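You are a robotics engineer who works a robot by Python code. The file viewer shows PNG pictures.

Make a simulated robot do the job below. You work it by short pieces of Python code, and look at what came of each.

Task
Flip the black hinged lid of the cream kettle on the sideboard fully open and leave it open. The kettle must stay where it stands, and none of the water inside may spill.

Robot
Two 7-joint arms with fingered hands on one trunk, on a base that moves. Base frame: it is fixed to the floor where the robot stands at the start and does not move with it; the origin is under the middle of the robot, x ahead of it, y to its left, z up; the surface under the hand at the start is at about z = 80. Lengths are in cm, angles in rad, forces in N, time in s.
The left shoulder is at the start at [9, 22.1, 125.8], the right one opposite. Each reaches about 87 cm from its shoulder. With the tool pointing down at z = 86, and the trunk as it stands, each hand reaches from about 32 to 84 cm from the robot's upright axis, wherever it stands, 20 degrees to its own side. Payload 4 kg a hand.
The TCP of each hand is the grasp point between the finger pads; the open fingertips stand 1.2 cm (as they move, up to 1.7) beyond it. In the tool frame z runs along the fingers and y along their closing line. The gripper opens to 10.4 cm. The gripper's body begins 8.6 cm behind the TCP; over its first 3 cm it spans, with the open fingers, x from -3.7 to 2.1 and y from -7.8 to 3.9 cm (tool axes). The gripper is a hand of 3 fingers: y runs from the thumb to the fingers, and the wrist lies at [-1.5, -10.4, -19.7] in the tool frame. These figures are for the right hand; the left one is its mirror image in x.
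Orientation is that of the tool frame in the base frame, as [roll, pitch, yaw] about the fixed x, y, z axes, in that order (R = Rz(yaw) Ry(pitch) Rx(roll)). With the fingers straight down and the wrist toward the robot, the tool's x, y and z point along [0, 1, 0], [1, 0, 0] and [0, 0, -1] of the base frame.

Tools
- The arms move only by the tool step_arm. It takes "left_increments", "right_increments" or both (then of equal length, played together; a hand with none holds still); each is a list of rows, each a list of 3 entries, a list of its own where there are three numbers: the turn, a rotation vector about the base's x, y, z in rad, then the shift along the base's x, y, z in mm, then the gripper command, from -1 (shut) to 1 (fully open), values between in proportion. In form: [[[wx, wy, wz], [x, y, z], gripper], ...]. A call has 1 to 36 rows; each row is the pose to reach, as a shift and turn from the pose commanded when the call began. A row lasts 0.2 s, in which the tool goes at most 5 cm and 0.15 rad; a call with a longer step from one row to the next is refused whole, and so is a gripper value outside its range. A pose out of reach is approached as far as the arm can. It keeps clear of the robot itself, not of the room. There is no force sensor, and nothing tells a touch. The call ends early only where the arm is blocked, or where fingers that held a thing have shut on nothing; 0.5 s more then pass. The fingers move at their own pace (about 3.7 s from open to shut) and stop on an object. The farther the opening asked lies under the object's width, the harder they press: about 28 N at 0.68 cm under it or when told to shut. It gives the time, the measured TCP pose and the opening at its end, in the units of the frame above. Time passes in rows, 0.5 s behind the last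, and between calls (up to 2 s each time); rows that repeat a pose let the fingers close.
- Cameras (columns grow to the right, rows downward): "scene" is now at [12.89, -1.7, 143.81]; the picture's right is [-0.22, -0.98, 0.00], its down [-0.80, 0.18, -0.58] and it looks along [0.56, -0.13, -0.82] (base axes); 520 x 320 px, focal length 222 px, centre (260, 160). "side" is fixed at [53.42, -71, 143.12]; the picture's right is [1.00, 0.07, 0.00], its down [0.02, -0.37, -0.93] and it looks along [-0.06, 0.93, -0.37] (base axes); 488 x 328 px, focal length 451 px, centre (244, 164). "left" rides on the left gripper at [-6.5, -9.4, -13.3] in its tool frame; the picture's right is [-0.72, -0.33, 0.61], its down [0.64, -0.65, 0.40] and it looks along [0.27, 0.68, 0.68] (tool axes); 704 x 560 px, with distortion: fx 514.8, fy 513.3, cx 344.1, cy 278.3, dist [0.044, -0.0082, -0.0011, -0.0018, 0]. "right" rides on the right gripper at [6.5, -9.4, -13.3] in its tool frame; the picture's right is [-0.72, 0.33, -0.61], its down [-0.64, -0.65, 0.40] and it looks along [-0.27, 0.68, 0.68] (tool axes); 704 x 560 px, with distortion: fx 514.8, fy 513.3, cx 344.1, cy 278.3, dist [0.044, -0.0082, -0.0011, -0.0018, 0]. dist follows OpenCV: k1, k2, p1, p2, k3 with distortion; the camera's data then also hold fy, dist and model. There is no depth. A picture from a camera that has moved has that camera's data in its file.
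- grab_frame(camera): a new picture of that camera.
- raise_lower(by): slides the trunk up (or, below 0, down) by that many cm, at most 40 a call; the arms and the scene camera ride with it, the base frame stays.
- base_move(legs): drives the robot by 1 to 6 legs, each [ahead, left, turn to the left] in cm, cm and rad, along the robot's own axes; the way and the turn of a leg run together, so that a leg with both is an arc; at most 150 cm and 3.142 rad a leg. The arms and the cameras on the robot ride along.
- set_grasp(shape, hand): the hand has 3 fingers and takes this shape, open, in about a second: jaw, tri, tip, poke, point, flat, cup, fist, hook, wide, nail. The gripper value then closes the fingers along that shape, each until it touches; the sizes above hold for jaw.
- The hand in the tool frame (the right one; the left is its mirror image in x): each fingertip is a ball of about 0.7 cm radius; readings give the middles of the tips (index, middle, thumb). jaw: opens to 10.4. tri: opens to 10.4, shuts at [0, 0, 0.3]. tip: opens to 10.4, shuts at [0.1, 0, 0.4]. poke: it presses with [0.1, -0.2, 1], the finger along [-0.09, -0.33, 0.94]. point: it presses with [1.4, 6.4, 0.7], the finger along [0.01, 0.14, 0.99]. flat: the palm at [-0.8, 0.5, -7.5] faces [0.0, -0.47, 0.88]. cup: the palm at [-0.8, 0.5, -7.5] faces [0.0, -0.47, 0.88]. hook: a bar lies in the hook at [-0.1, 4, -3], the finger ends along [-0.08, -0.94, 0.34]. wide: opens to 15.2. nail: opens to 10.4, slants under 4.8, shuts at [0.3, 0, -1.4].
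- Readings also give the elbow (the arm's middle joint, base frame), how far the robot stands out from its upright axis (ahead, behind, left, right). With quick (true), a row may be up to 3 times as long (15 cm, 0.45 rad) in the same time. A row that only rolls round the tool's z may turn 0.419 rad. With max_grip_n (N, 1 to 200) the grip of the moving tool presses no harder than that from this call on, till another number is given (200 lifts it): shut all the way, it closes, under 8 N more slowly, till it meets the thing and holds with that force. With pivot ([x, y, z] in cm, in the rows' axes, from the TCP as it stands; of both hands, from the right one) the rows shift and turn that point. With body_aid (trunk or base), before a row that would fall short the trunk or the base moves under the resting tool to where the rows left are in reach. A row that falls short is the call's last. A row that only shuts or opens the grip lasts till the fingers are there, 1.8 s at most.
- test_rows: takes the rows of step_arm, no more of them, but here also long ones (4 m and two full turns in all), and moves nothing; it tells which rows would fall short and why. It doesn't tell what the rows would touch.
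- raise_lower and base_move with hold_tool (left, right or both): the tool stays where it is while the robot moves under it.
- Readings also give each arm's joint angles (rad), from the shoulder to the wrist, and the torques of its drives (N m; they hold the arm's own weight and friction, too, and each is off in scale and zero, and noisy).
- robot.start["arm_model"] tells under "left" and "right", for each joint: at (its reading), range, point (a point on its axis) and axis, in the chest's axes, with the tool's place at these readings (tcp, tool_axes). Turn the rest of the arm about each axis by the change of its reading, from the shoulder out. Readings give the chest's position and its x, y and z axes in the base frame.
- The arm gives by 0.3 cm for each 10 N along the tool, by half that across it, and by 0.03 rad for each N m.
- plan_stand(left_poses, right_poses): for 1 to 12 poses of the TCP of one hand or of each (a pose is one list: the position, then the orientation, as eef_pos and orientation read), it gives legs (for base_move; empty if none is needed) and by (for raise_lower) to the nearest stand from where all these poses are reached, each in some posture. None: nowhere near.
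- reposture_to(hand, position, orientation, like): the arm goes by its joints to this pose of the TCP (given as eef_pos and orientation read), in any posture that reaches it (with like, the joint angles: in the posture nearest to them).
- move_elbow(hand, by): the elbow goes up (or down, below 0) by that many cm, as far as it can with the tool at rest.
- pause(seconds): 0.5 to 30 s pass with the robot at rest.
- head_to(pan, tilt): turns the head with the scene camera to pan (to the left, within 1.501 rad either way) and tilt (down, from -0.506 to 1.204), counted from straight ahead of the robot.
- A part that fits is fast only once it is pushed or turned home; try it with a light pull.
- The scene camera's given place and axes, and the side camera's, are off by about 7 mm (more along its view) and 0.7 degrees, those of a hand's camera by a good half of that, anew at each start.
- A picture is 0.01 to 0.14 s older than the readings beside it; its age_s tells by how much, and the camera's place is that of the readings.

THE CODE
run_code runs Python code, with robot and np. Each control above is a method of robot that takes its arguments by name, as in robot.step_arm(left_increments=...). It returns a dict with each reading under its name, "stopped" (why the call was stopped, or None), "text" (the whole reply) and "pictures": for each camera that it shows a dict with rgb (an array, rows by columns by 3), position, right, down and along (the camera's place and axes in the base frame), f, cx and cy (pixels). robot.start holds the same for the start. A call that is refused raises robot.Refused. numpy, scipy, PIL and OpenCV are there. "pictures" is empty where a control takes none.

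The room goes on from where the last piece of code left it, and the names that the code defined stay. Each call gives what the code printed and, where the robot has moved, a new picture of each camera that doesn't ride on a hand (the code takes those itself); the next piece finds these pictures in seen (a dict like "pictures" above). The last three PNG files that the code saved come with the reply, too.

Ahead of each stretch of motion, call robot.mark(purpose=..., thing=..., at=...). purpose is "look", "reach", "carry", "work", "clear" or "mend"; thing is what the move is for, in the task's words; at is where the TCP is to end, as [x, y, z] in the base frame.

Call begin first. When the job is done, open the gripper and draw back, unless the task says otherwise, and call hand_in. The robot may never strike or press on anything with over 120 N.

Request:
begin()

```text
The code runs in /workdir/runs/start0.
time_s: 0.0
left_eef_pos: [54.69, 28.74, 129.38]
left_orientation: [-3.14, 0.001, 1.57]
left_finger_gap: 10.35
left_shape: jaw
left_fingertips: [[-0.6, 5.78, 0.25], [1.14, 5.84, 0.46], [0.04, -5.88, 0.18]]
left_joint angles: [1.248, 1.389, -0.51, 1.868, 1.426, -1.677, 0.73]
left_joint torques: [11.29, 5.59, 8.62, -1.91, -0.27, 0.31, -0.01]
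left_elbow: [25.48, 49.22, 131.56]
right_eef_pos: [55.1, -26.69, 124.36]
right_orientation: [-3.14, 0.001, 1.571]
right_finger_gap: 10.37
right_shape: jaw
right_fingertips: [[0.65, 5.83, 0.31], [-1.03, 5.87, 0.39], [-0.04, -5.9, 0.23]]
right_joint angles: [1.094, 1.307, -0.438, 1.965, -1.831, 1.669, -2.344]
right_joint torques: [13.02, 7.08, 6.35, -1.01, -0.46, -0.42, 0.12]
right_elbow: [25.97, -49.2, 127.54]
trunk travel left (down, up): [-66.0, 28.0]
robot x, y, heading: [0.02, 0.29, -0.003]
stands out: [62.6, 30.5, 56.8, 56.8]
chest position: [0.27, -0.03, 124.38]
chest axes: [[1.0, 0.0, -0.0024], [0.0, 1.0, 0.0], [0.0024, 0.0, 1.0]]
head pan, tilt: [-0.222, 0.953]
at 0 s; pictures: scene, side
```

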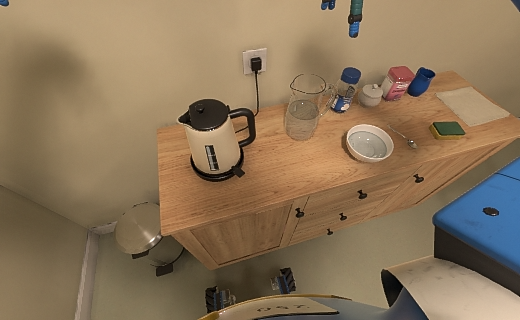

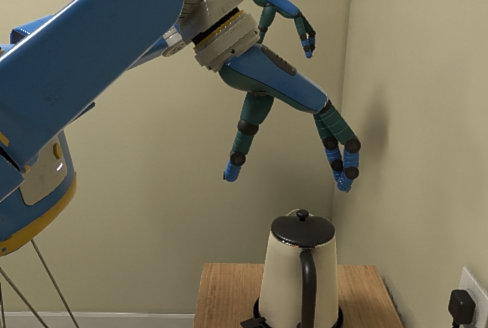

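```python
from PIL import Image
import cv2
print(robot.start.keys())
P={}
for c in ['scene','side','left','right']:
    r=robot.grab_frame(camera=c)
    P[c]=r['pictures'][c]
    print(c,{k:v for k,v in P[c].items() if k!='rgb'})
def crop(p,box,s,name):
    im=Image.fromarray(p['rgb']).crop(box)
    im=im.resize((int(im.width*s),int(im.height*s)),Image.BICUBIC); im.save(name)
crop(P['scene'],(160,80,280,200),8,'a.png')
crop(P['side'],(230,190,370,328),7,'b.png')
Image.fromarray(P['left']['rgb']).save('c.png')
print(robot.start['arm_model'])
```

```text
dict_keys(['stopped', 'text', 'time_s', 'left_eef_pos', 'left_orientation', 'left_finger_gap', 'left_shape', 'left_fingertips', 'left_joint angles', 'left_joint torques', 'left_elbow', 'right_eef_pos', 'right_orientation', 'right_finger_gap', 'right_shape', 'right_fingertips', 'right_joint angles', 'right_joint torques', 'right_elbow', 'trunk travel left (down, up)', 'robot x, y, heading', 'stands out', 'chest position', 'chest axes', 'head pan, tilt', 'pictures', 'arm_model'])
scene {'position': array([ 12.89,  -1.7 , 143.81]), 'right': array([-2.204e-01, -9.754e-01,  6.000e-04]), 'down': array([-0.7964,  0.1796, -0.5774]), 'along': array([ 0.5631, -0.1277, -0.8164]), 'f': 222.1, 'cx': 260.0, 'cy': 160.0, 'age_s': 0.087}
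side {'position': array([ 53.42, -71.  , 143.12]), 'right': array([0.9978, 0.0667, 0.    ]), 'down': array([ 0.0245, -0.3665, -0.9301]), 'along': array([-0.062 ,  0.928 , -0.3674]), 'f': 450.6, 'cx': 244.0, 'cy': 164.0, 'age_s': 0.078}
left {'position': array([ 45.21,  22.35, 142.74]), 'right': array([-0.3253, -0.7198, -0.6133]), 'down': array([-0.6543,  0.6396, -0.4036]), 'along': array([ 0.6827,  0.2699, -0.679 ]), 'f': 514.8, 'cx': 344.1, 'cy': 278.3, 'fy': 513.3, 'dist': array([ 0.044 , -0.0082, -0.0011, -0.0018,  0.    ]), 'model': 'radial', 'age_s': 0.085}
right {'position': array([ 45.62, -20.27, 137.67]), 'right': array([ 0.328 , -0.7196,  0.6121]), 'down': array([-0.6527, -0.641 , -0.4038]), 'along': array([ 0.683 , -0.2671, -0.6799]), 'f': 514.8, 'cx': 344.1, 'cy': 278.3, 'fy': 513.3, 'dist': array([ 0.044 , -0.0082, -0.0011, -0.0018,  0.    ]), 'model': 'radial', 'age_s': 0.101}
{'left': {'at': [1.24756, 1.38858, -0.50964, 1.86768, 1.42541, -1.67639, 0.72885], 'range': [[-1.15192, 2.96706], [-0.40143, 2.56563], [-2.56563, 2.56563], [0.03491, 2.51327], [-2.86234, 2.86234], [-2.00713, 2.00713], [-3.00197, 3.00197]], 'point': [[6.7, 15.5, 0.1], [8.65, 22.08, 1.46], [12.87, 30.62, 2.63], [24.77, 49.3, 7.15], [32.03, 44.7, 13.48], [43.5, 30.29, 25.07], [46.83, 30.29, 20.69]], 'axis': [[0.0007, -0.9553, -0.2956], [0.3154, -0.2803, 0.9066], [-0.4394, -0.8899, -0.1222], [0.5804, -0.1774, -0.7948], [-0.5271, 0.6622, -0.5327], [-0.5302, -0.7461, -0.4028], [-0.6049, -0.0001, 0.7963]], 'slides': [False, False, False, False, False, False, False], 'tcp': [54.02, 28.78, 5.39], 'tool_axes': [[-0.0002, 1.0, 0.0], [1.0, 0.0002, 0.0038], [0.0038, 0.0, -1.0]]}, 'right': {'at': [1.09502, 1.30725, -0.43825, 1.96542, -1.83015, 1.66888, -2.3431], 'range': [[-1.15192, 2.96706], [-0.40143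, 2.56563], [-2.56563, 2.56563], [0.03491, 2.51327], [-2.86234, 2.86234], [-2.00713, 2.00713], [-3.00197, 3.00197]], 'point': [[6.7, -15.5, 0.1], [8.53, -22.17, 1.18], [13.09, -30.62, 1.34], [25.92, -49.11, 3.37], [33.14, -43.78, 9.15], [43.88, -28.27, 19.98], [47.2, -28.27, 15.6]], 'axis': [[-0.0007, -0.9554, 0.2955], [-0.456, -0.2627, -0.8503], [0.4748, -0.8799, 0.0172], [-0.488, -0.247, 0.8372], [0.4936, 0.7129, 0.4981], [-0.5706, 0.6977, -0.4331], [0.6048, 0.0003, -0.7964]], 'slides': [False, False, False, False, False, False, False], 'tcp': [54.4, -26.75, 0.3], 'tool_axes': [[-0.0003, 1.0, 0.0001], [1.0, 0.0003, 0.0037], [0.0037, 0.0001, -1.0]]}}
at 0 s; pictures: a.png, b.png, c.png
```

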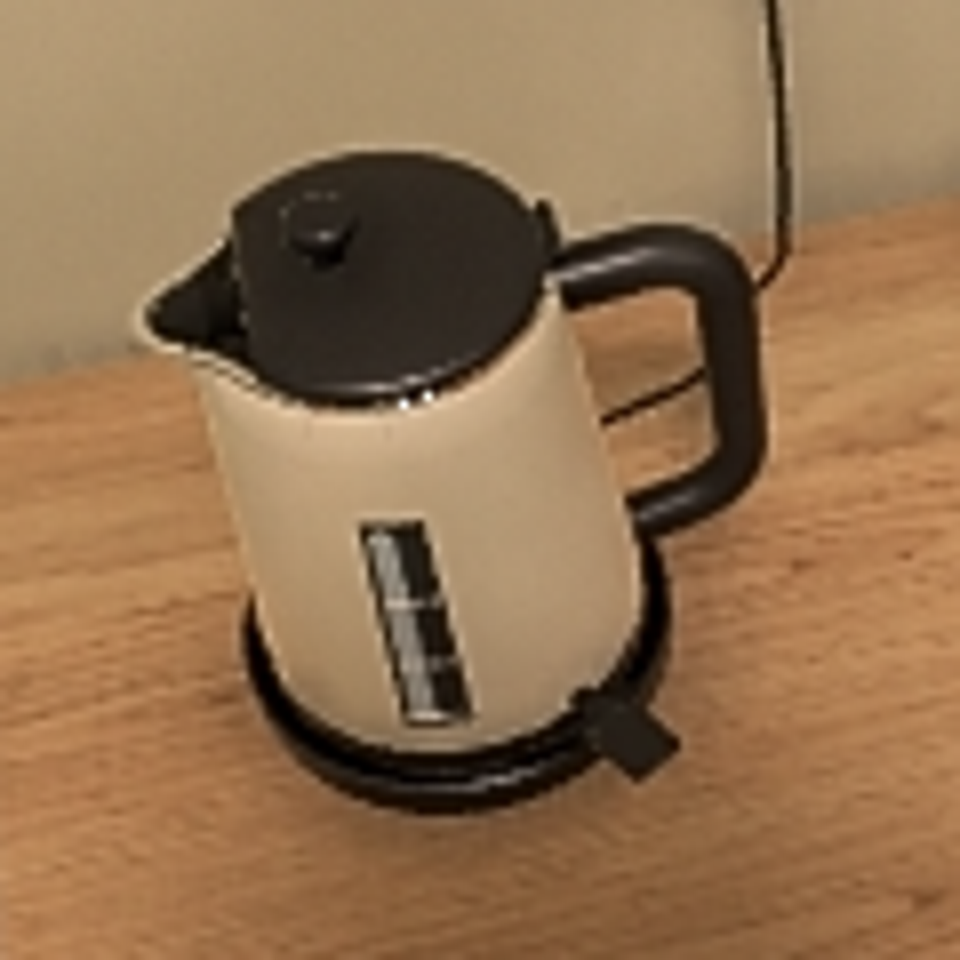

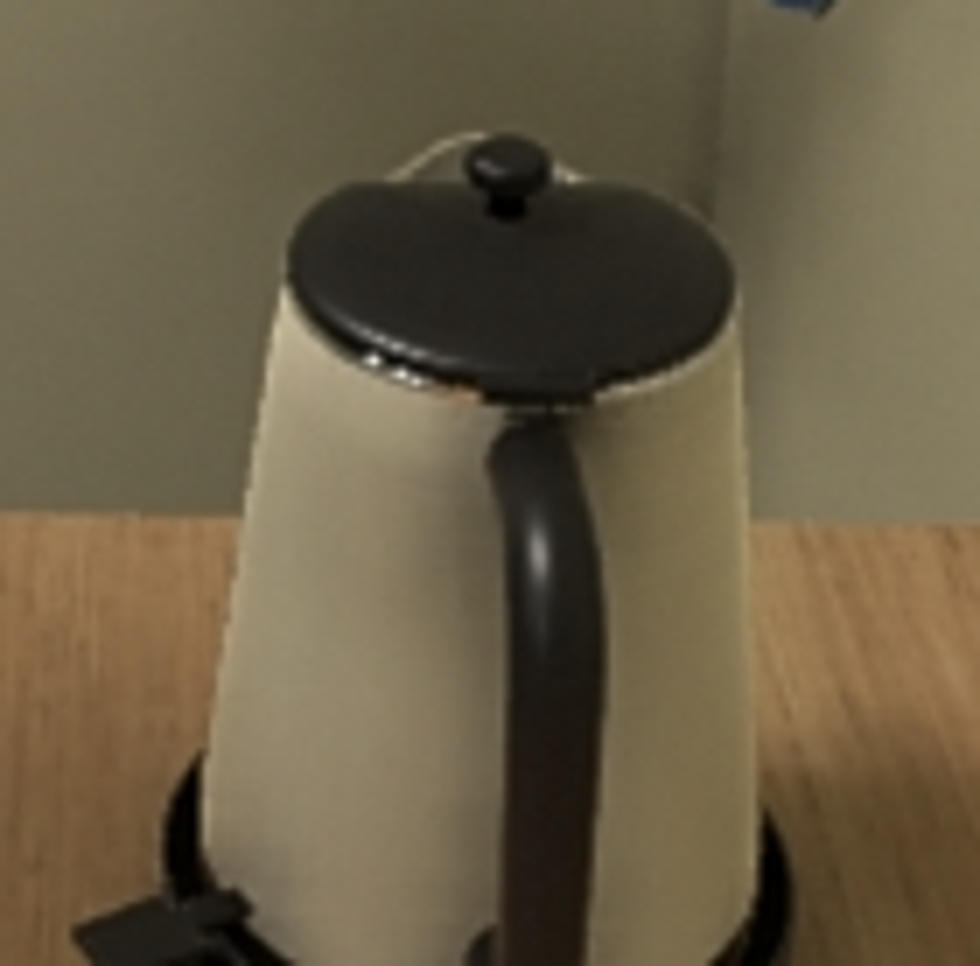

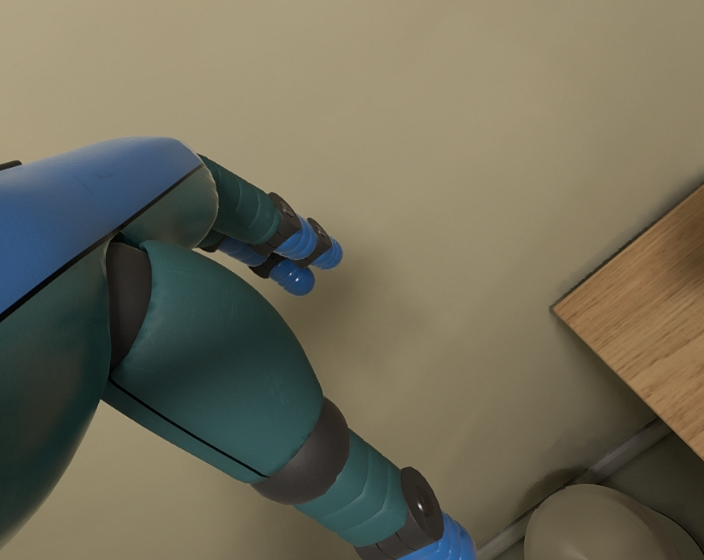

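```python
def ray(p,u,v):
    if 'dist' in p:
        K=np.array([[p['f'],0,p['cx']],[0,p['fy'],p['cy']],[0,0,1]])
        x,y=cv2.undistortPoints(np.array([[[u,v]]],float),K,np.array(p['dist']))[0,0]
    else:
        x=(u-p['cx'])/p['f'];y=(v-p['cy'])/p['f']
    d=p['along']+x*p['right']+y*p['down']
    return np.array(p['position']),d/np.linalg.norm(d)
def tri(rays):
    A=np.zeros((3,3));b=np.zeros(3)
    for o,d in rays:
        M=np.eye(3)-np.outer(d,d);A+=M;b+=M@o
    X=np.linalg.solve(A,b)
    return X,[round(float(np.linalg.norm(np.cross(X-o,d))),2) for o,d in rays]
def proj(p,X):
    X=np.atleast_2d(X).astype(float)-p['position']
    c=np.stack([X@p['right'],X@p['down'],X@p['along']],1)
    K=np.array([[p['f'],0,p['cx']],[0,p.get('fy',p['f']),p['cy']],[0,0,1]])
    return cv2.projectPoints(c,np.zeros(3),np.zeros(3),K,np.array(p.get('dist',np.zeros(5))))[0][:,0]
def onz(r,z):
    o,d=r;return o+d*(z-o[2])/d[2]
S=lambda u,v:ray(P['scene'],160+u/8-.5,80+v/8-.5)
D=lambda u,v:ray(P['side'],230+u/7-.5,190+v/7-.5)
print('knob',tri([S(320,222),D(508,165)]))
print('knob base',tri([S(328,258),D(508,210)]))
print('hinge',tri([S(548,232),D(540,392)]))
print('hinge a',tri([S(555,262),D(483,395)]))
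print('hinge b',tri([S(541,203),D(594,390)]))
print('spout',tri([S(135,320),D(480,132)]))
print('handle top',tri([S(680,260),D(545,530)]))
print('switch',tri([S(640,780),D(72,935)]))
for uv in [(157,127),(161,235),(453,70)]:
    print(uv,onz(ray(P['scene'],*uv),80))
for uv in [(203,264),(376,265)]:
    print(uv,onz(ray(P['side'],*uv),80))
print(onz(ray(P['left'],552,309),80))
print(tri([ray(P['scene'],157,127),ray(P['side'],376,265),ray(P['left'],552,309)]))
Image.fromarray(P['right']['rgb']).save('c.png')
crop(P['scene'],(0,0,520,320),2.5,'a.png')
crop(P['side'],(0,0,488,328),2.5,'b.png')
```

```text
knob (array([ 59.39576408,   3.65473474, 104.44676634]), [0.38, 0.38])
knob base (array([ 59.42829212,   3.75200946, 102.9836595 ]), [0.3, 0.3])
hinge (array([ 59.95031619,  -3.60724899, 102.07029458]), [0.43, 0.43])
hinge a (array([ 58.57023324,  -3.63907153, 101.94323531]), [0.43, 0.43])
hinge b (array([ 61.27267789,  -3.57840838, 102.1954917 ]), [0.46, 0.46])
spout (array([ 59.02667609,  10.29896244, 101.94293184]), [0.31, 0.31])
handle top (array([ 59.65133648,  -7.8658565 , 100.63133341]), [0.07, 0.07])
switch (array([48.42810609, -3.51592211, 84.60995952]), [0.39, 0.39])
(157, 127) [81.30576166 24.31347875 80.        ]
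(161, 235) [37.64135508 21.49458389 80.        ]
(453, 70) [  89.02482269 -116.6296985    80.        ]
(203, 264) [37.21110648 21.46617523 80.        ]
(376, 265) [79.26411874 23.85243456 80.        ]
[79.09796481 23.58814856 80.        ]
(array([79.21107704, 23.5221762 , 80.80809543]), [0.86, 0.5, 0.49])
at 0 s; pictures: c.png, a.png, b.png
```

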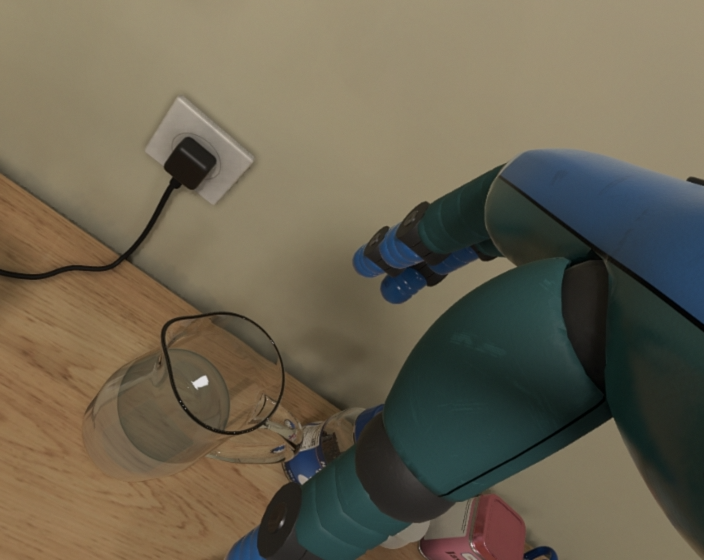

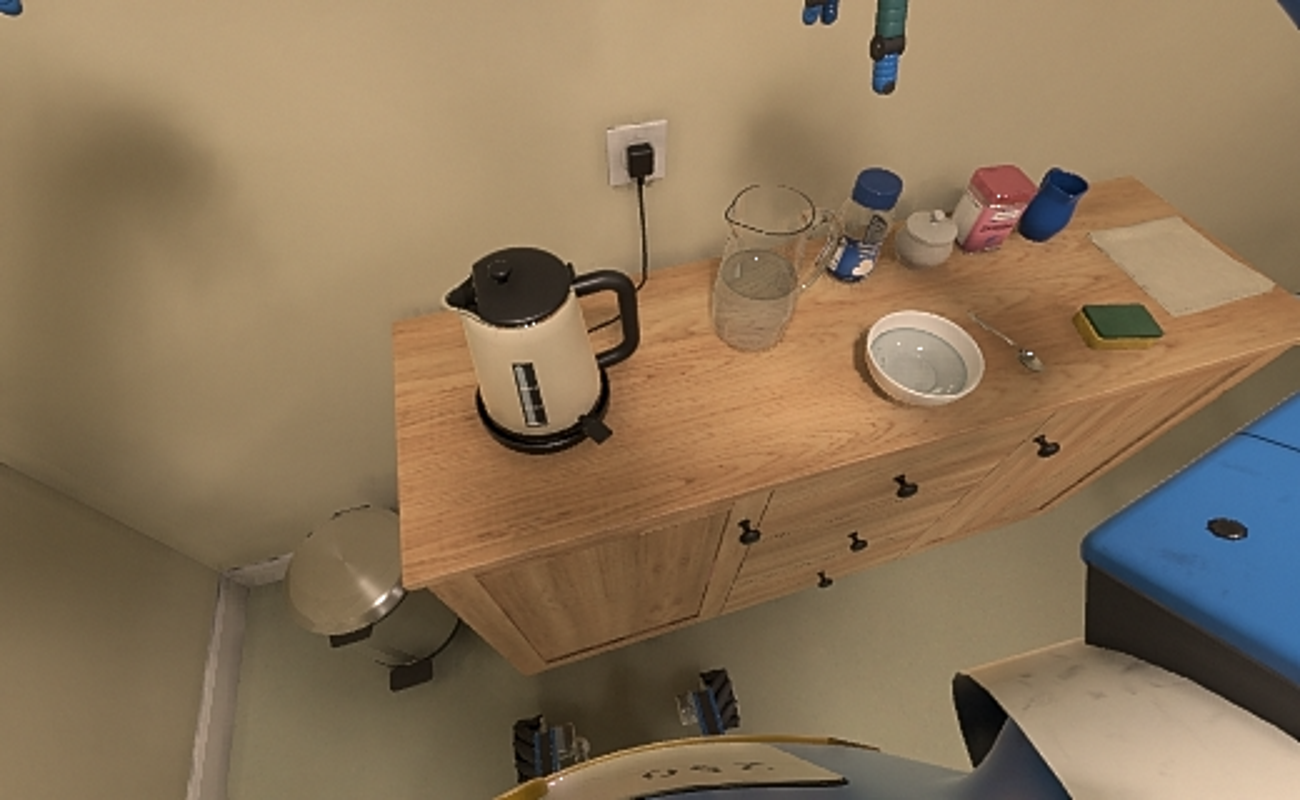

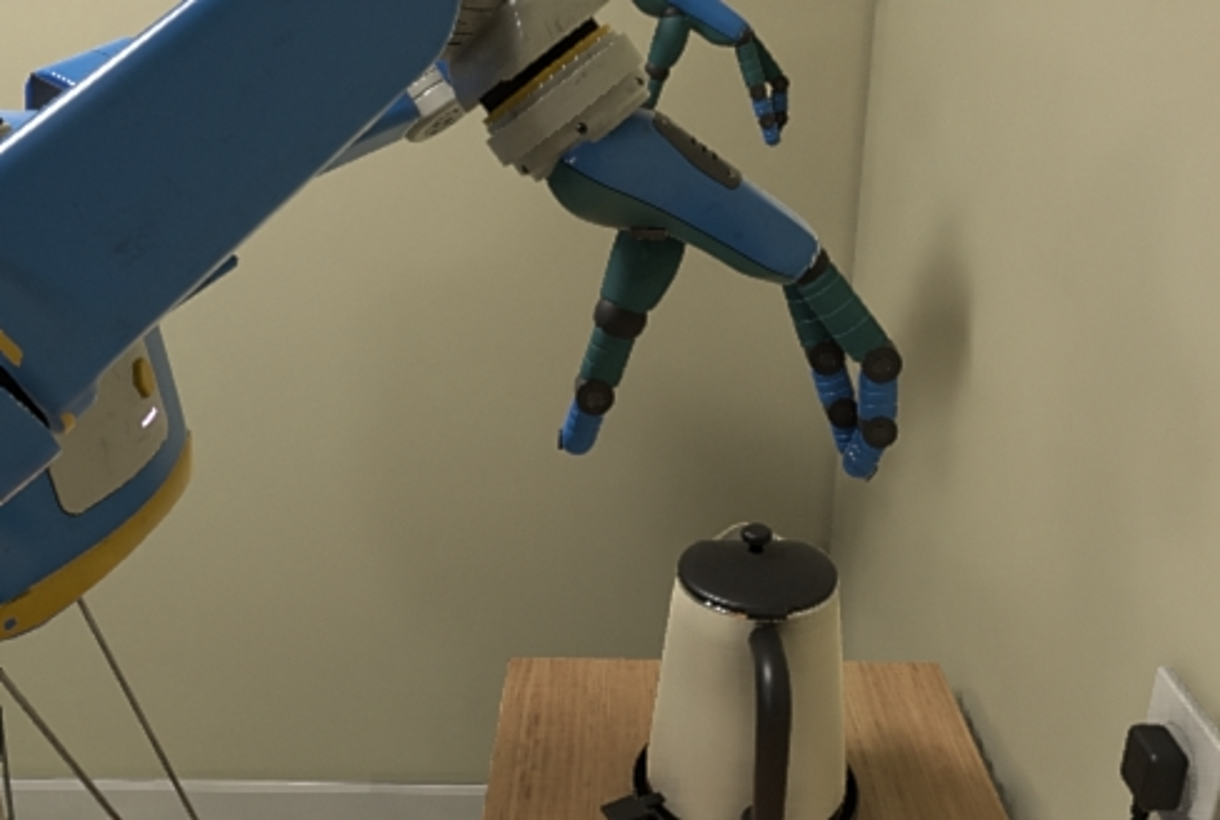

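```python
from scipy.spatial.transform import Rotation as Rot
print('jug rim',tri([ray(P['scene'],309,83),ray(P['right'],225,372)]))
st=robot.start
def pose(r,h='right'):
    return np.array(r[h+'_eef_pos']),Rot.from_euler('xyz',r[h+'_orientation'])
def tips(r,h='right'):
    p,R=pose(r,h);return p+R.apply(np.array(r[h+'_fingertips']))
for c in ['scene','side','right']:
    print(c,proj(P[c],tips(st)).round(1))
print(proj(P['side'],tips(st,'left')).round(1),proj(P['scene'],tips(st,'left')).round(1))
def over(p,pts,box,s,name,lines=()):
    im=Image.fromarray(p['rgb']).crop(box)
    im=np.array(im.resize((int(im.width*s),int(im.height*s)),Image.BICUBIC))
    f=lambda X:((proj(p,X)+.5-np.array(box[:2]))*s)
    if len(pts):
        for q in f(np.array(pts)): cv2.circle(im,(int(q[0]),int(q[1])),3,(255,0,0),-1)
    for L in lines: cv2.polylines(im,[f(np.array(L)).astype(np.int32)],False,(0,255,0),1,cv2.LINE_AA)
    Image.fromarray(im).save(name)
T=np.vstack([tips(st),tips(st,'left')])
over(P['side'],T,(200,20,380,210),5,'a.png')
over(P['scene'],T,(300,0,400,60),8,'b.png')
over(P['right'],T,(180,180,520,560),2.5,'c.png')
H=np.array([59.95,-3.6,102.07]);K=np.array([59.4,3.65,104.45])
ax=np.array([0.998,0.066,0]);ax/=np.linalg.norm(ax)
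R0=Rot.from_matrix(np.array([np.cross(ax,[0,0,-1]),ax,[0,0,-1]]).T)
p0,Rs=pose(st)
for tilt in [0,-12,-20]:
    Rg=Rot.from_rotvec(ax*np.radians(tilt))*R0
    poses=[(K+np.array([0,0,8]),Rg),(K,Rg)]
    for th in range(10,125,10):
        Q=Rot.from_rotvec(ax*np.radians(th));poses.append((H+Q.apply(K-H),Q*Rg))
    rows=[[list((R*Rs.inv()).as_rotvec()),list((p-p0)*10),0] for p,R in poses]
    print(tilt,robot.test_rows(right_increments=rows)['text'])
```

```text
jug rim (array([ 64.38545481, -28.36936435, 103.57181078]), [0.25, 0.25])
scene [[323.   10.3]
 [330.4   9.9]
 [351.8  36.6]]
side [[341.9 177.6]
 [344.5 184.6]
 [232.3 176.4]]
right [[364.2 259.2]
 [391.4 285.2]
 [247.9 560.8]]
[[307.6  56.2]
 [307.3  56. ]
 [253.5  54.8]] [[  8.5   7.3]
 [ -2.4   9.6]
 [-36.   44.4]]
0 every row is in reach
right fingertips at the last pose, as now bent (base frame): [[65.8, -9.0, 108.0], [65.9, -8.1, 106.5], [54.1, -9.6, 107.4]]
-12 every row is in reach
right fingertips at the last pose, as now bent (base frame): [[65.8, -8.9, 108.0], [65.9, -8.2, 106.4], [54.1, -9.5, 107.4]]
-20 every row is in reach
right fingertips at the last pose, as now bent (base frame): [[65.8, -8.8, 107.9], [65.9, -8.4, 106.3], [54.1, -9.5, 107.3]]
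at 0 s; pictures: scene, side, a.png, b.png, c.png
```

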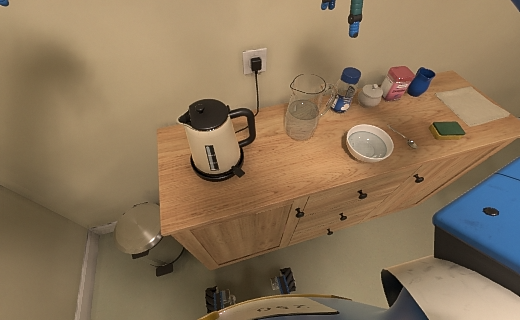

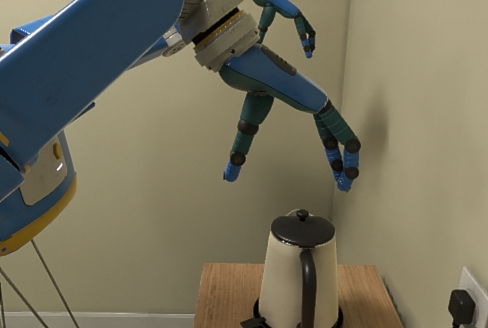

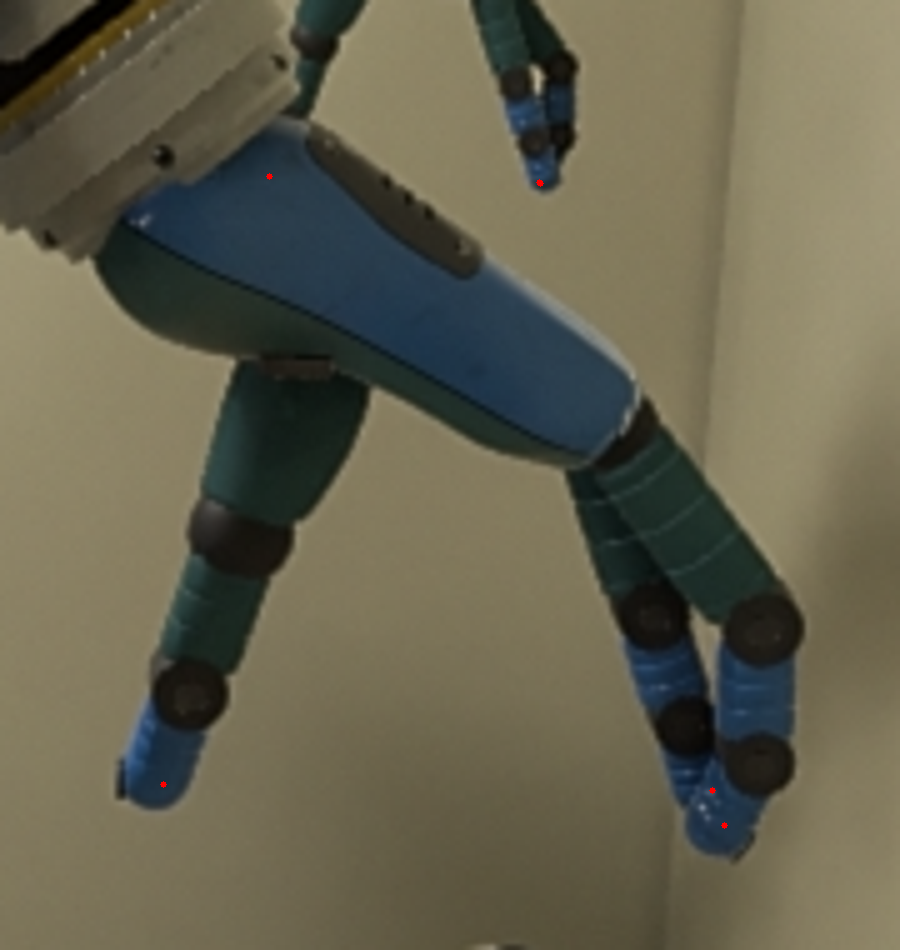

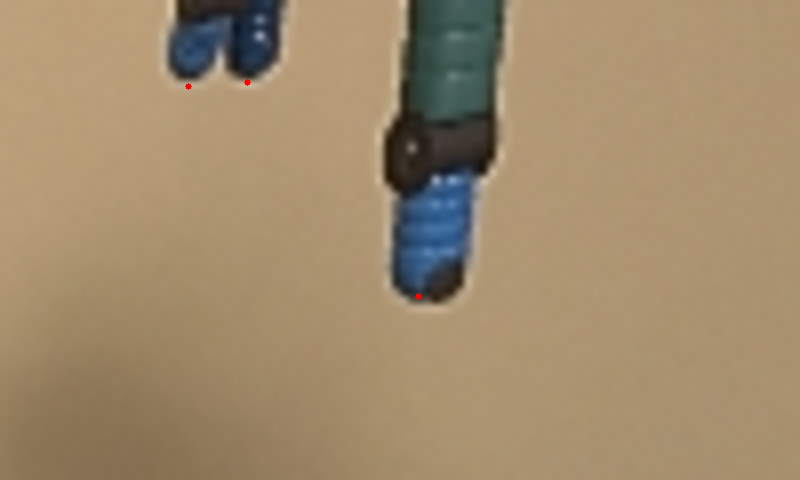

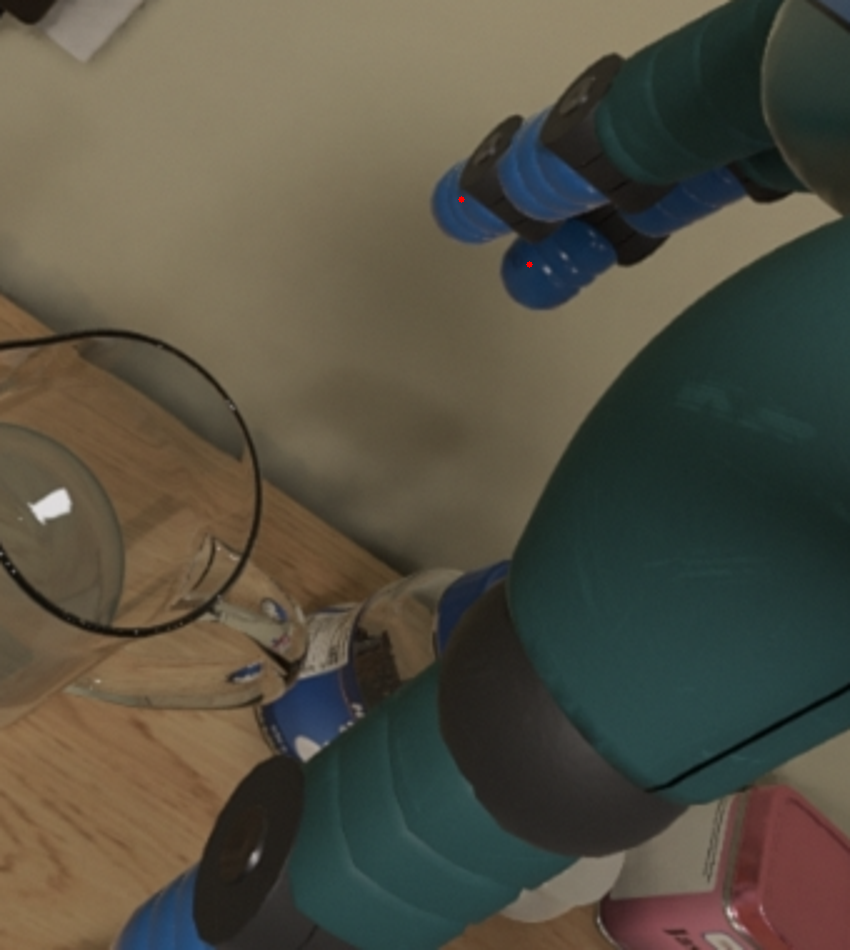

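```python
cmd_p,cmd_R=pose(st); cmd_g=1.0
def play(poses,**kw):
    global cmd_p,cmd_R,cmd_g,last
    rows=[[[float(v) for v in (R*cmd_R.inv()).as_rotvec()],[float(v) for v in (p-cmd_p)*10],float(g)] for p,R,g in poses]
    last=robot.step_arm(right_increments=rows,**kw)
    cmd_p,cmd_R,cmd_g=poses[-1]
    print('stopped',last['stopped'],'cmd',cmd_p.round(2),cmd_R.as_euler('xyz').round(3))
    for k in last:
        if k.startswith('right_') or k=='time_s': print(k,last[k])
    return last
def ease(t): return t*t*(3-2*t)
def line(p,R,g,n):
    w=(R*cmd_R.inv()).as_rotvec()
    return [(cmd_p+(p-cmd_p)*ease(i/n),Rot.from_rotvec(w*ease(i/n))*cmd_R,cmd_g+(g-cmd_g)*i/n) for i in range(1,n+1)]
def grab(): return {c:robot.grab_frame(camera=c)['pictures'][c] for c in ['scene','side','right']}
Rg=Rot.from_rotvec(ax*np.radians(-8))*R0
pre=K-Rg.apply([0,0,5.5])
robot.mark(purpose='reach',thing='knob of the kettle lid',at=[float(v) for v in K])
play(line(pre,Rg,0.0,14))
P1=grab();r1=last
over(P1['right'],np.vstack([tips(last),K,H]),(0,0,704,560),1.6,'a.png')
over(P1['side'],np.vstack([tips(last),K,H]),(230,140,370,280),7,'b.png')
over(P1['scene'],np.vstack([tips(last),K,H]),(150,50,270,170),8,'c.png')
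```

```text
stopped None cmd [ 59.35   4.41 109.9 ] [-3.142  0.14   1.637]
time_s 4.2
right_eef_pos [59.2, 4.25, 110.0]
right_orientation [3.139, 0.142, 1.64]
right_finger_gap 5.16
right_shape jaw
right_fingertips [[0.62, 3.36, 0.43], [-1.15, 3.31, 0.36], [0.04, -3.39, 0.25]]
right_joint angles [1.391, 0.464, -1.028, 1.663, -2.346, 1.728, -1.962]
right_joint torques [17.8, 4.15, 7.4, 1.1, -0.56, -0.05, 0.1]
right_elbow [40.91, -25.76, 123.36]
at 4 s; pictures: scene, side, a.png, b.png, c.png
```

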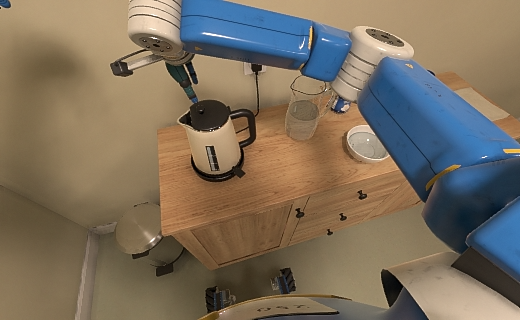

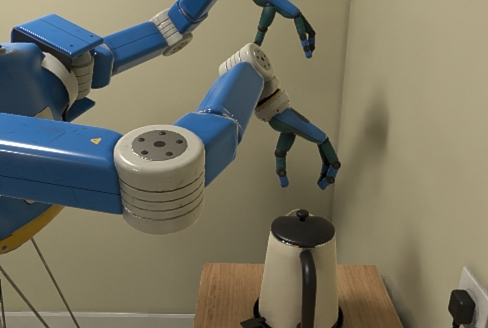

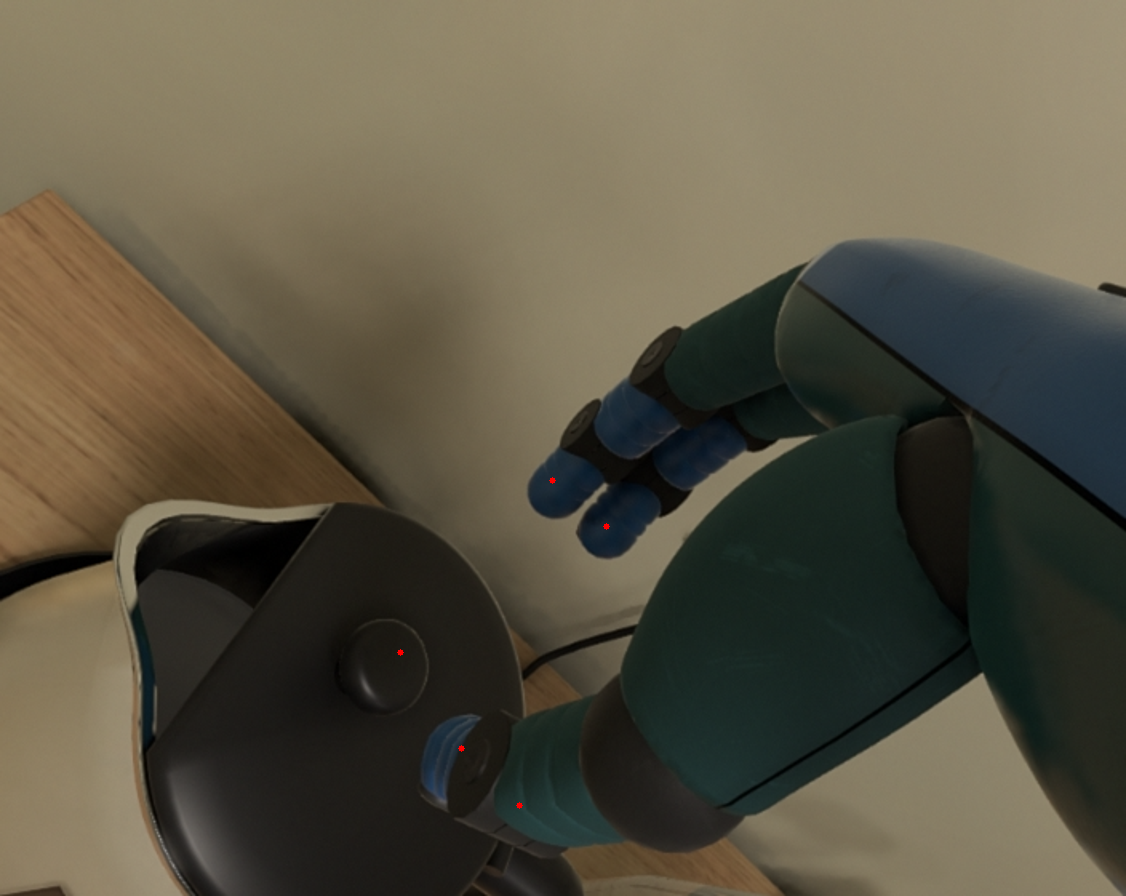

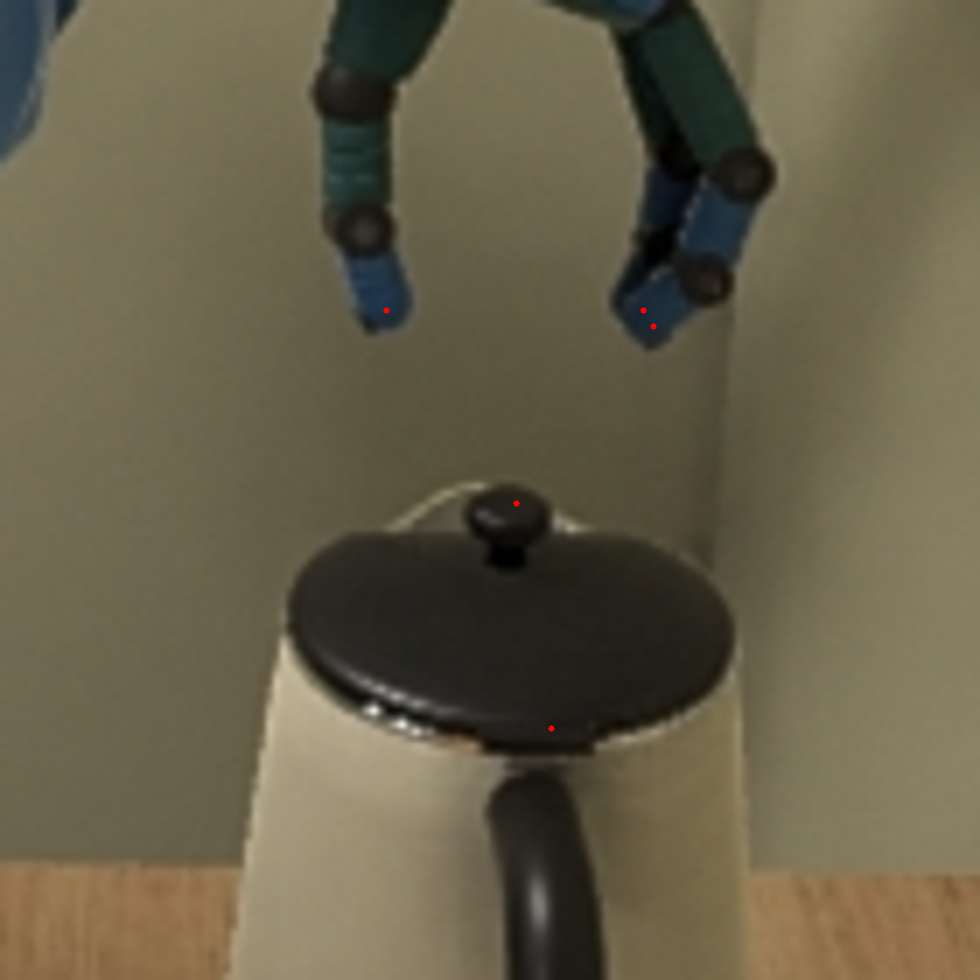

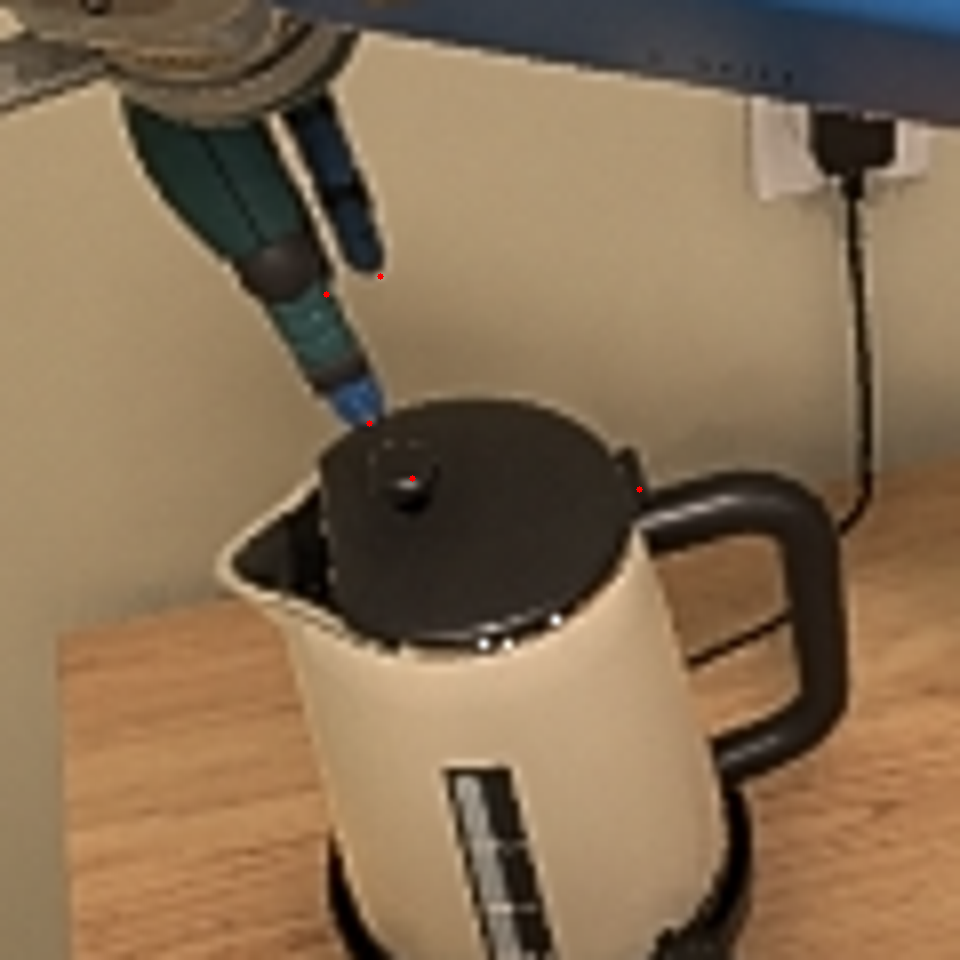

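```python
off={'side':np.array([-.4,-.8]),'right':np.array([1.,4.]),'scene':np.array([-1.4,-2.4])}
def corr(Ps):
    out={}
    for c,p in Ps.items():
        q=dict(p)
        if c in off: q['cx']=p['cx']+off[c][0];q['cy']=p['cy']+off[c][1]
        out[c]=q
    return out
C0=corr(P);C1=corr(P1)
S=lambda u,v:ray(C0['scene'],160+u/8-.5,80+v/8-.5)
D=lambda u,v:ray(C0['side'],230+u/7-.5,190+v/7-.5)
W=lambda u,v:ray(C1['right'],u/1.6-.5,v/1.6-.5)
print('knob',tri([S(320,222),D(508,166),W(383,667)]),tri([D(508,166),W(383,667)]))
print('spout',tri([S(135,320),D(480,132),W(128,520)]))
print('corner far',tri([S(232,212),W(332,504)]),'near',tri([S(250,360),W(150,752)]))
print('hinge',tri([S(548,232),D(540,394)]))
for z in [101.5,102,102.5]:
    a=onz(W(332,504),z);b=onz(W(150,752),z);print(z,a,b,(a-b)/np.linalg.norm(a-b))
def bright(p,g=.55):
    q=dict(p);q['rgb']=(255*(p['rgb']/255.)**g).astype(np.uint8);return q
over(bright(C1['right']),[],(60,290,380,560),3.5,'a.png')
over(bright(C0['side']),[],(265,200,345,260),14,'b.png')
over(bright(C0['scene']),[],(172,92,242,142),16,'c.png')
```

```text
knob (array([ 59.28190587,   3.64285392, 103.9526426 ]), [0.17, 0.04, 0.15]) (array([ 59.23966269,   3.71287698, 103.85549833]), [0.04, 0.04])
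spout (array([ 58.87185203,  10.36786393, 101.42631864]), [0.17, 0.08, 0.22])
corner far (array([ 63.06090159,   6.90869128, 101.78502551]), [0.15, 0.15]) near (array([ 54.79393862,   6.51526391, 102.76876203]), [0.21, 0.21])
hinge (array([ 59.8291313 ,  -3.75703657, 101.65552847]), [0.11, 0.11])
101.5 [ 63.11412232   6.96102511 101.5       ] [ 55.03384155   6.36612426 101.5       ] [0.99730074 0.07342506 0.        ]
102 [ 62.77473713   7.07924362 102.        ] [ 54.88944383   6.49869848 102.        ] [0.99730074 0.07342506 0.        ]
102.5 [ 62.43535194   7.19746213 102.5       ] [ 54.74504611   6.6312727  102.5       ] [0.99730074 0.07342506 0.        ]
at 4 s; pictures: a.png, b.png, c.png
```

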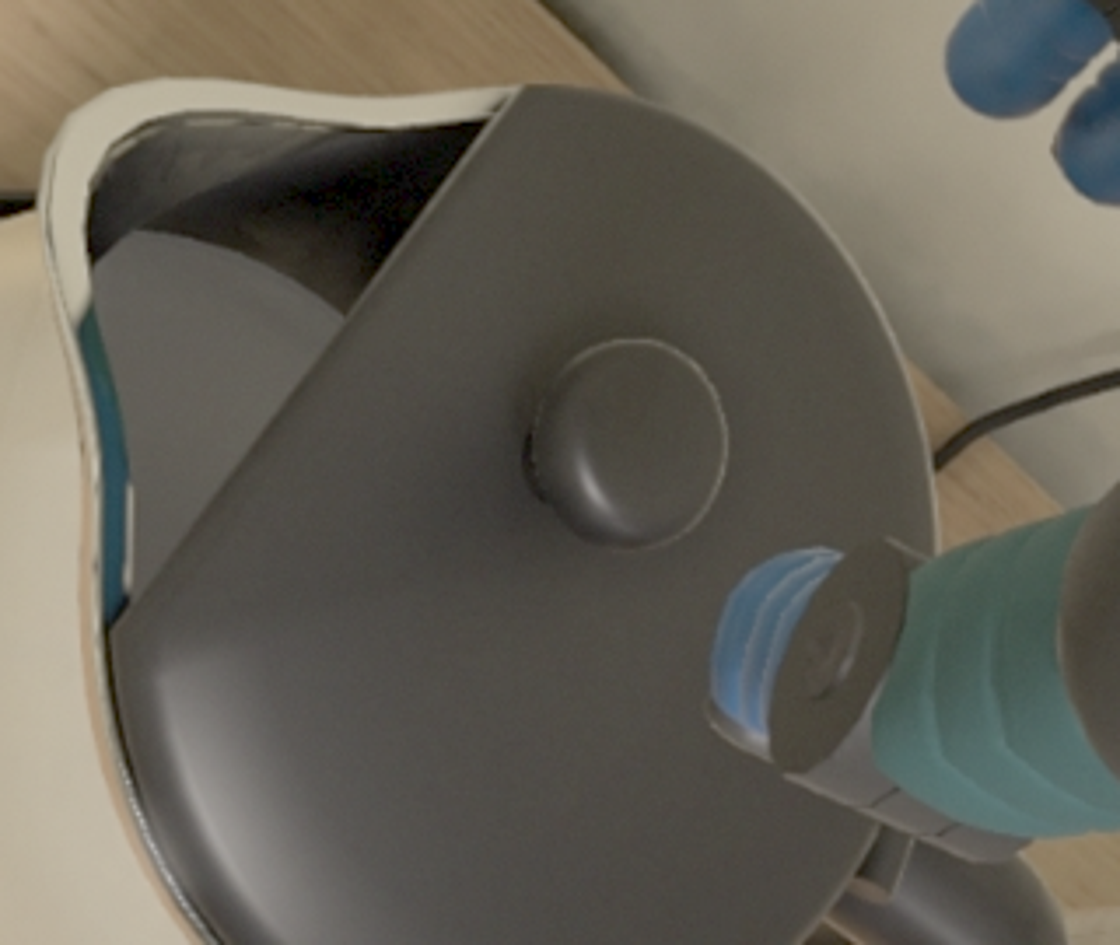

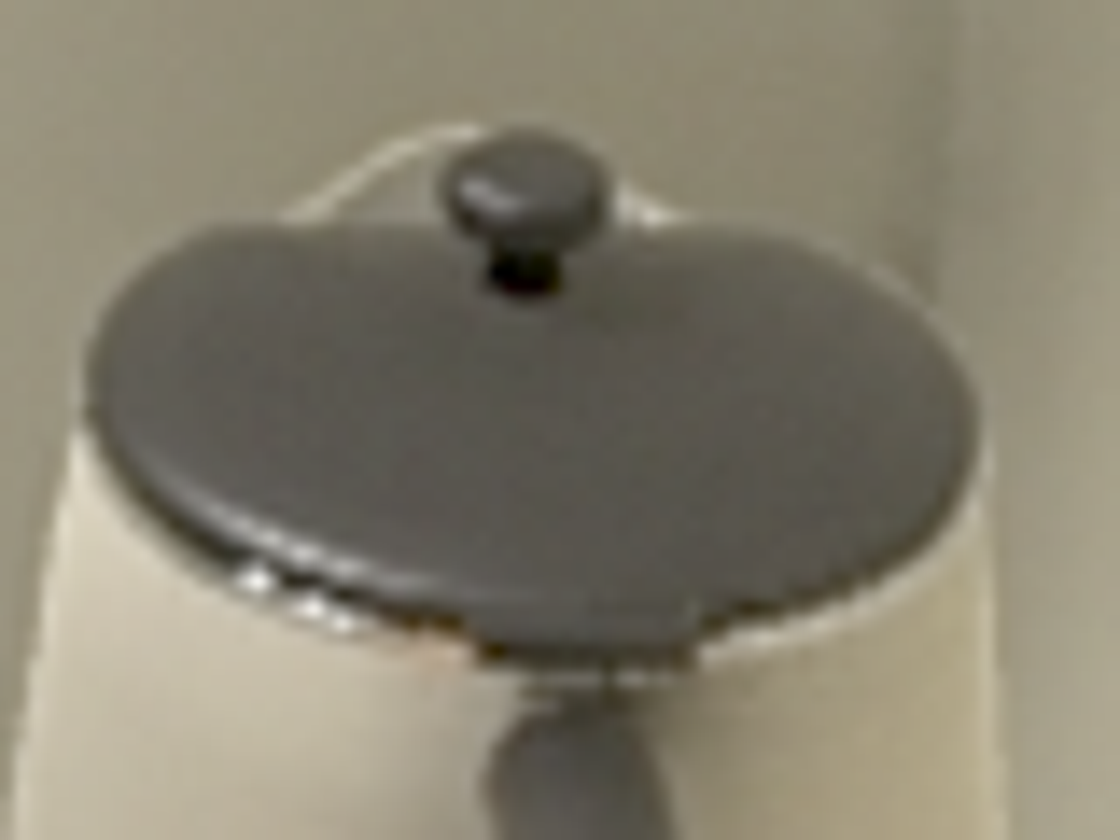

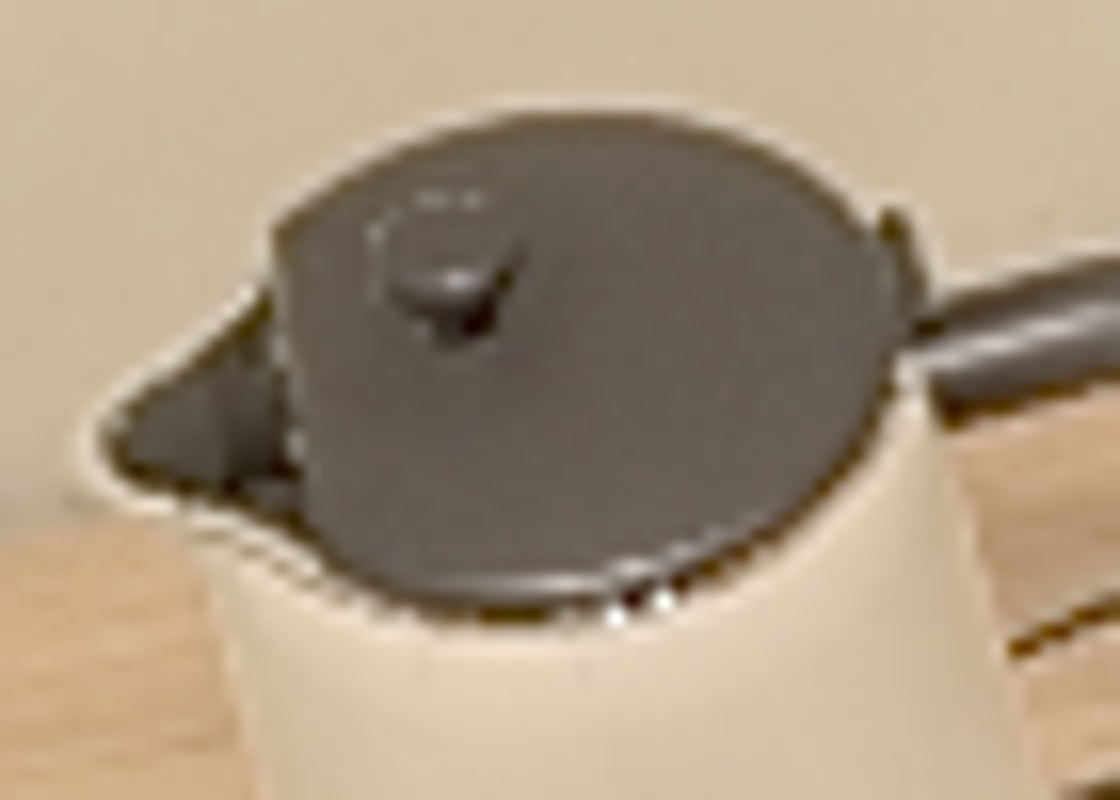

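```python
K=np.array([59.26,3.68,103.9]);H=np.array([59.8,-3.74,101.65])
ax=np.array([0.9975,0.071,0]);ax/=np.linalg.norm(ax)
bias=(pose(r1)[0]-cmd_p)*0.8   # reading minus my commanded bookkeeping
G=K-Rg.apply([-0.15,0.05,0.03])
play(line(G-bias,Rg,-0.25,7))
P2=grab();r2=last;C2=corr(P2)
print(G,tips(last))
over(bright(C2['right']),np.vstack([tips(last),K,H]),(100,220,480,560),3,'a.png')
over(bright(C2['side']),np.vstack([tips(last),K,H]),(260,175,350,260),11,'b.png')
over(bright(C2['scene']),np.vstack([tips(last),K,H]),(165,75,245,145),12,'c.png')
```

```text
stopped None cmd [ 59.32   3.96 103.83] [3.142 0.14  1.637]
time_s 6.0
right_eef_pos [59.15, 3.92, 104.03]
right_orientation [3.139, 0.142, 1.64]
right_finger_gap 4.08
right_shape jaw
right_fingertips [[0.48, 2.61, 0.47], [-1.23, 2.68, 0.37], [0.01, -2.71, 0.22]]
right_joint angles [1.306, 0.466, -1.1, 1.677, -2.424, 1.655, -1.923]
right_joint torques [17.07, 2.86, 6.84, 1.1, -0.75, -0.18, 0.16]
right_elbow [40.07, -26.59, 119.44]
[ 59.20003158   3.82908314 103.90883208] [[ 61.72663559   4.50919137 103.50349969]
 [ 61.91228249   2.83942101 103.84467729]
 [ 56.44860198   3.71047097 103.80384445]]
at 6 s; pictures: scene, side, a.png, b.png, c.png
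```

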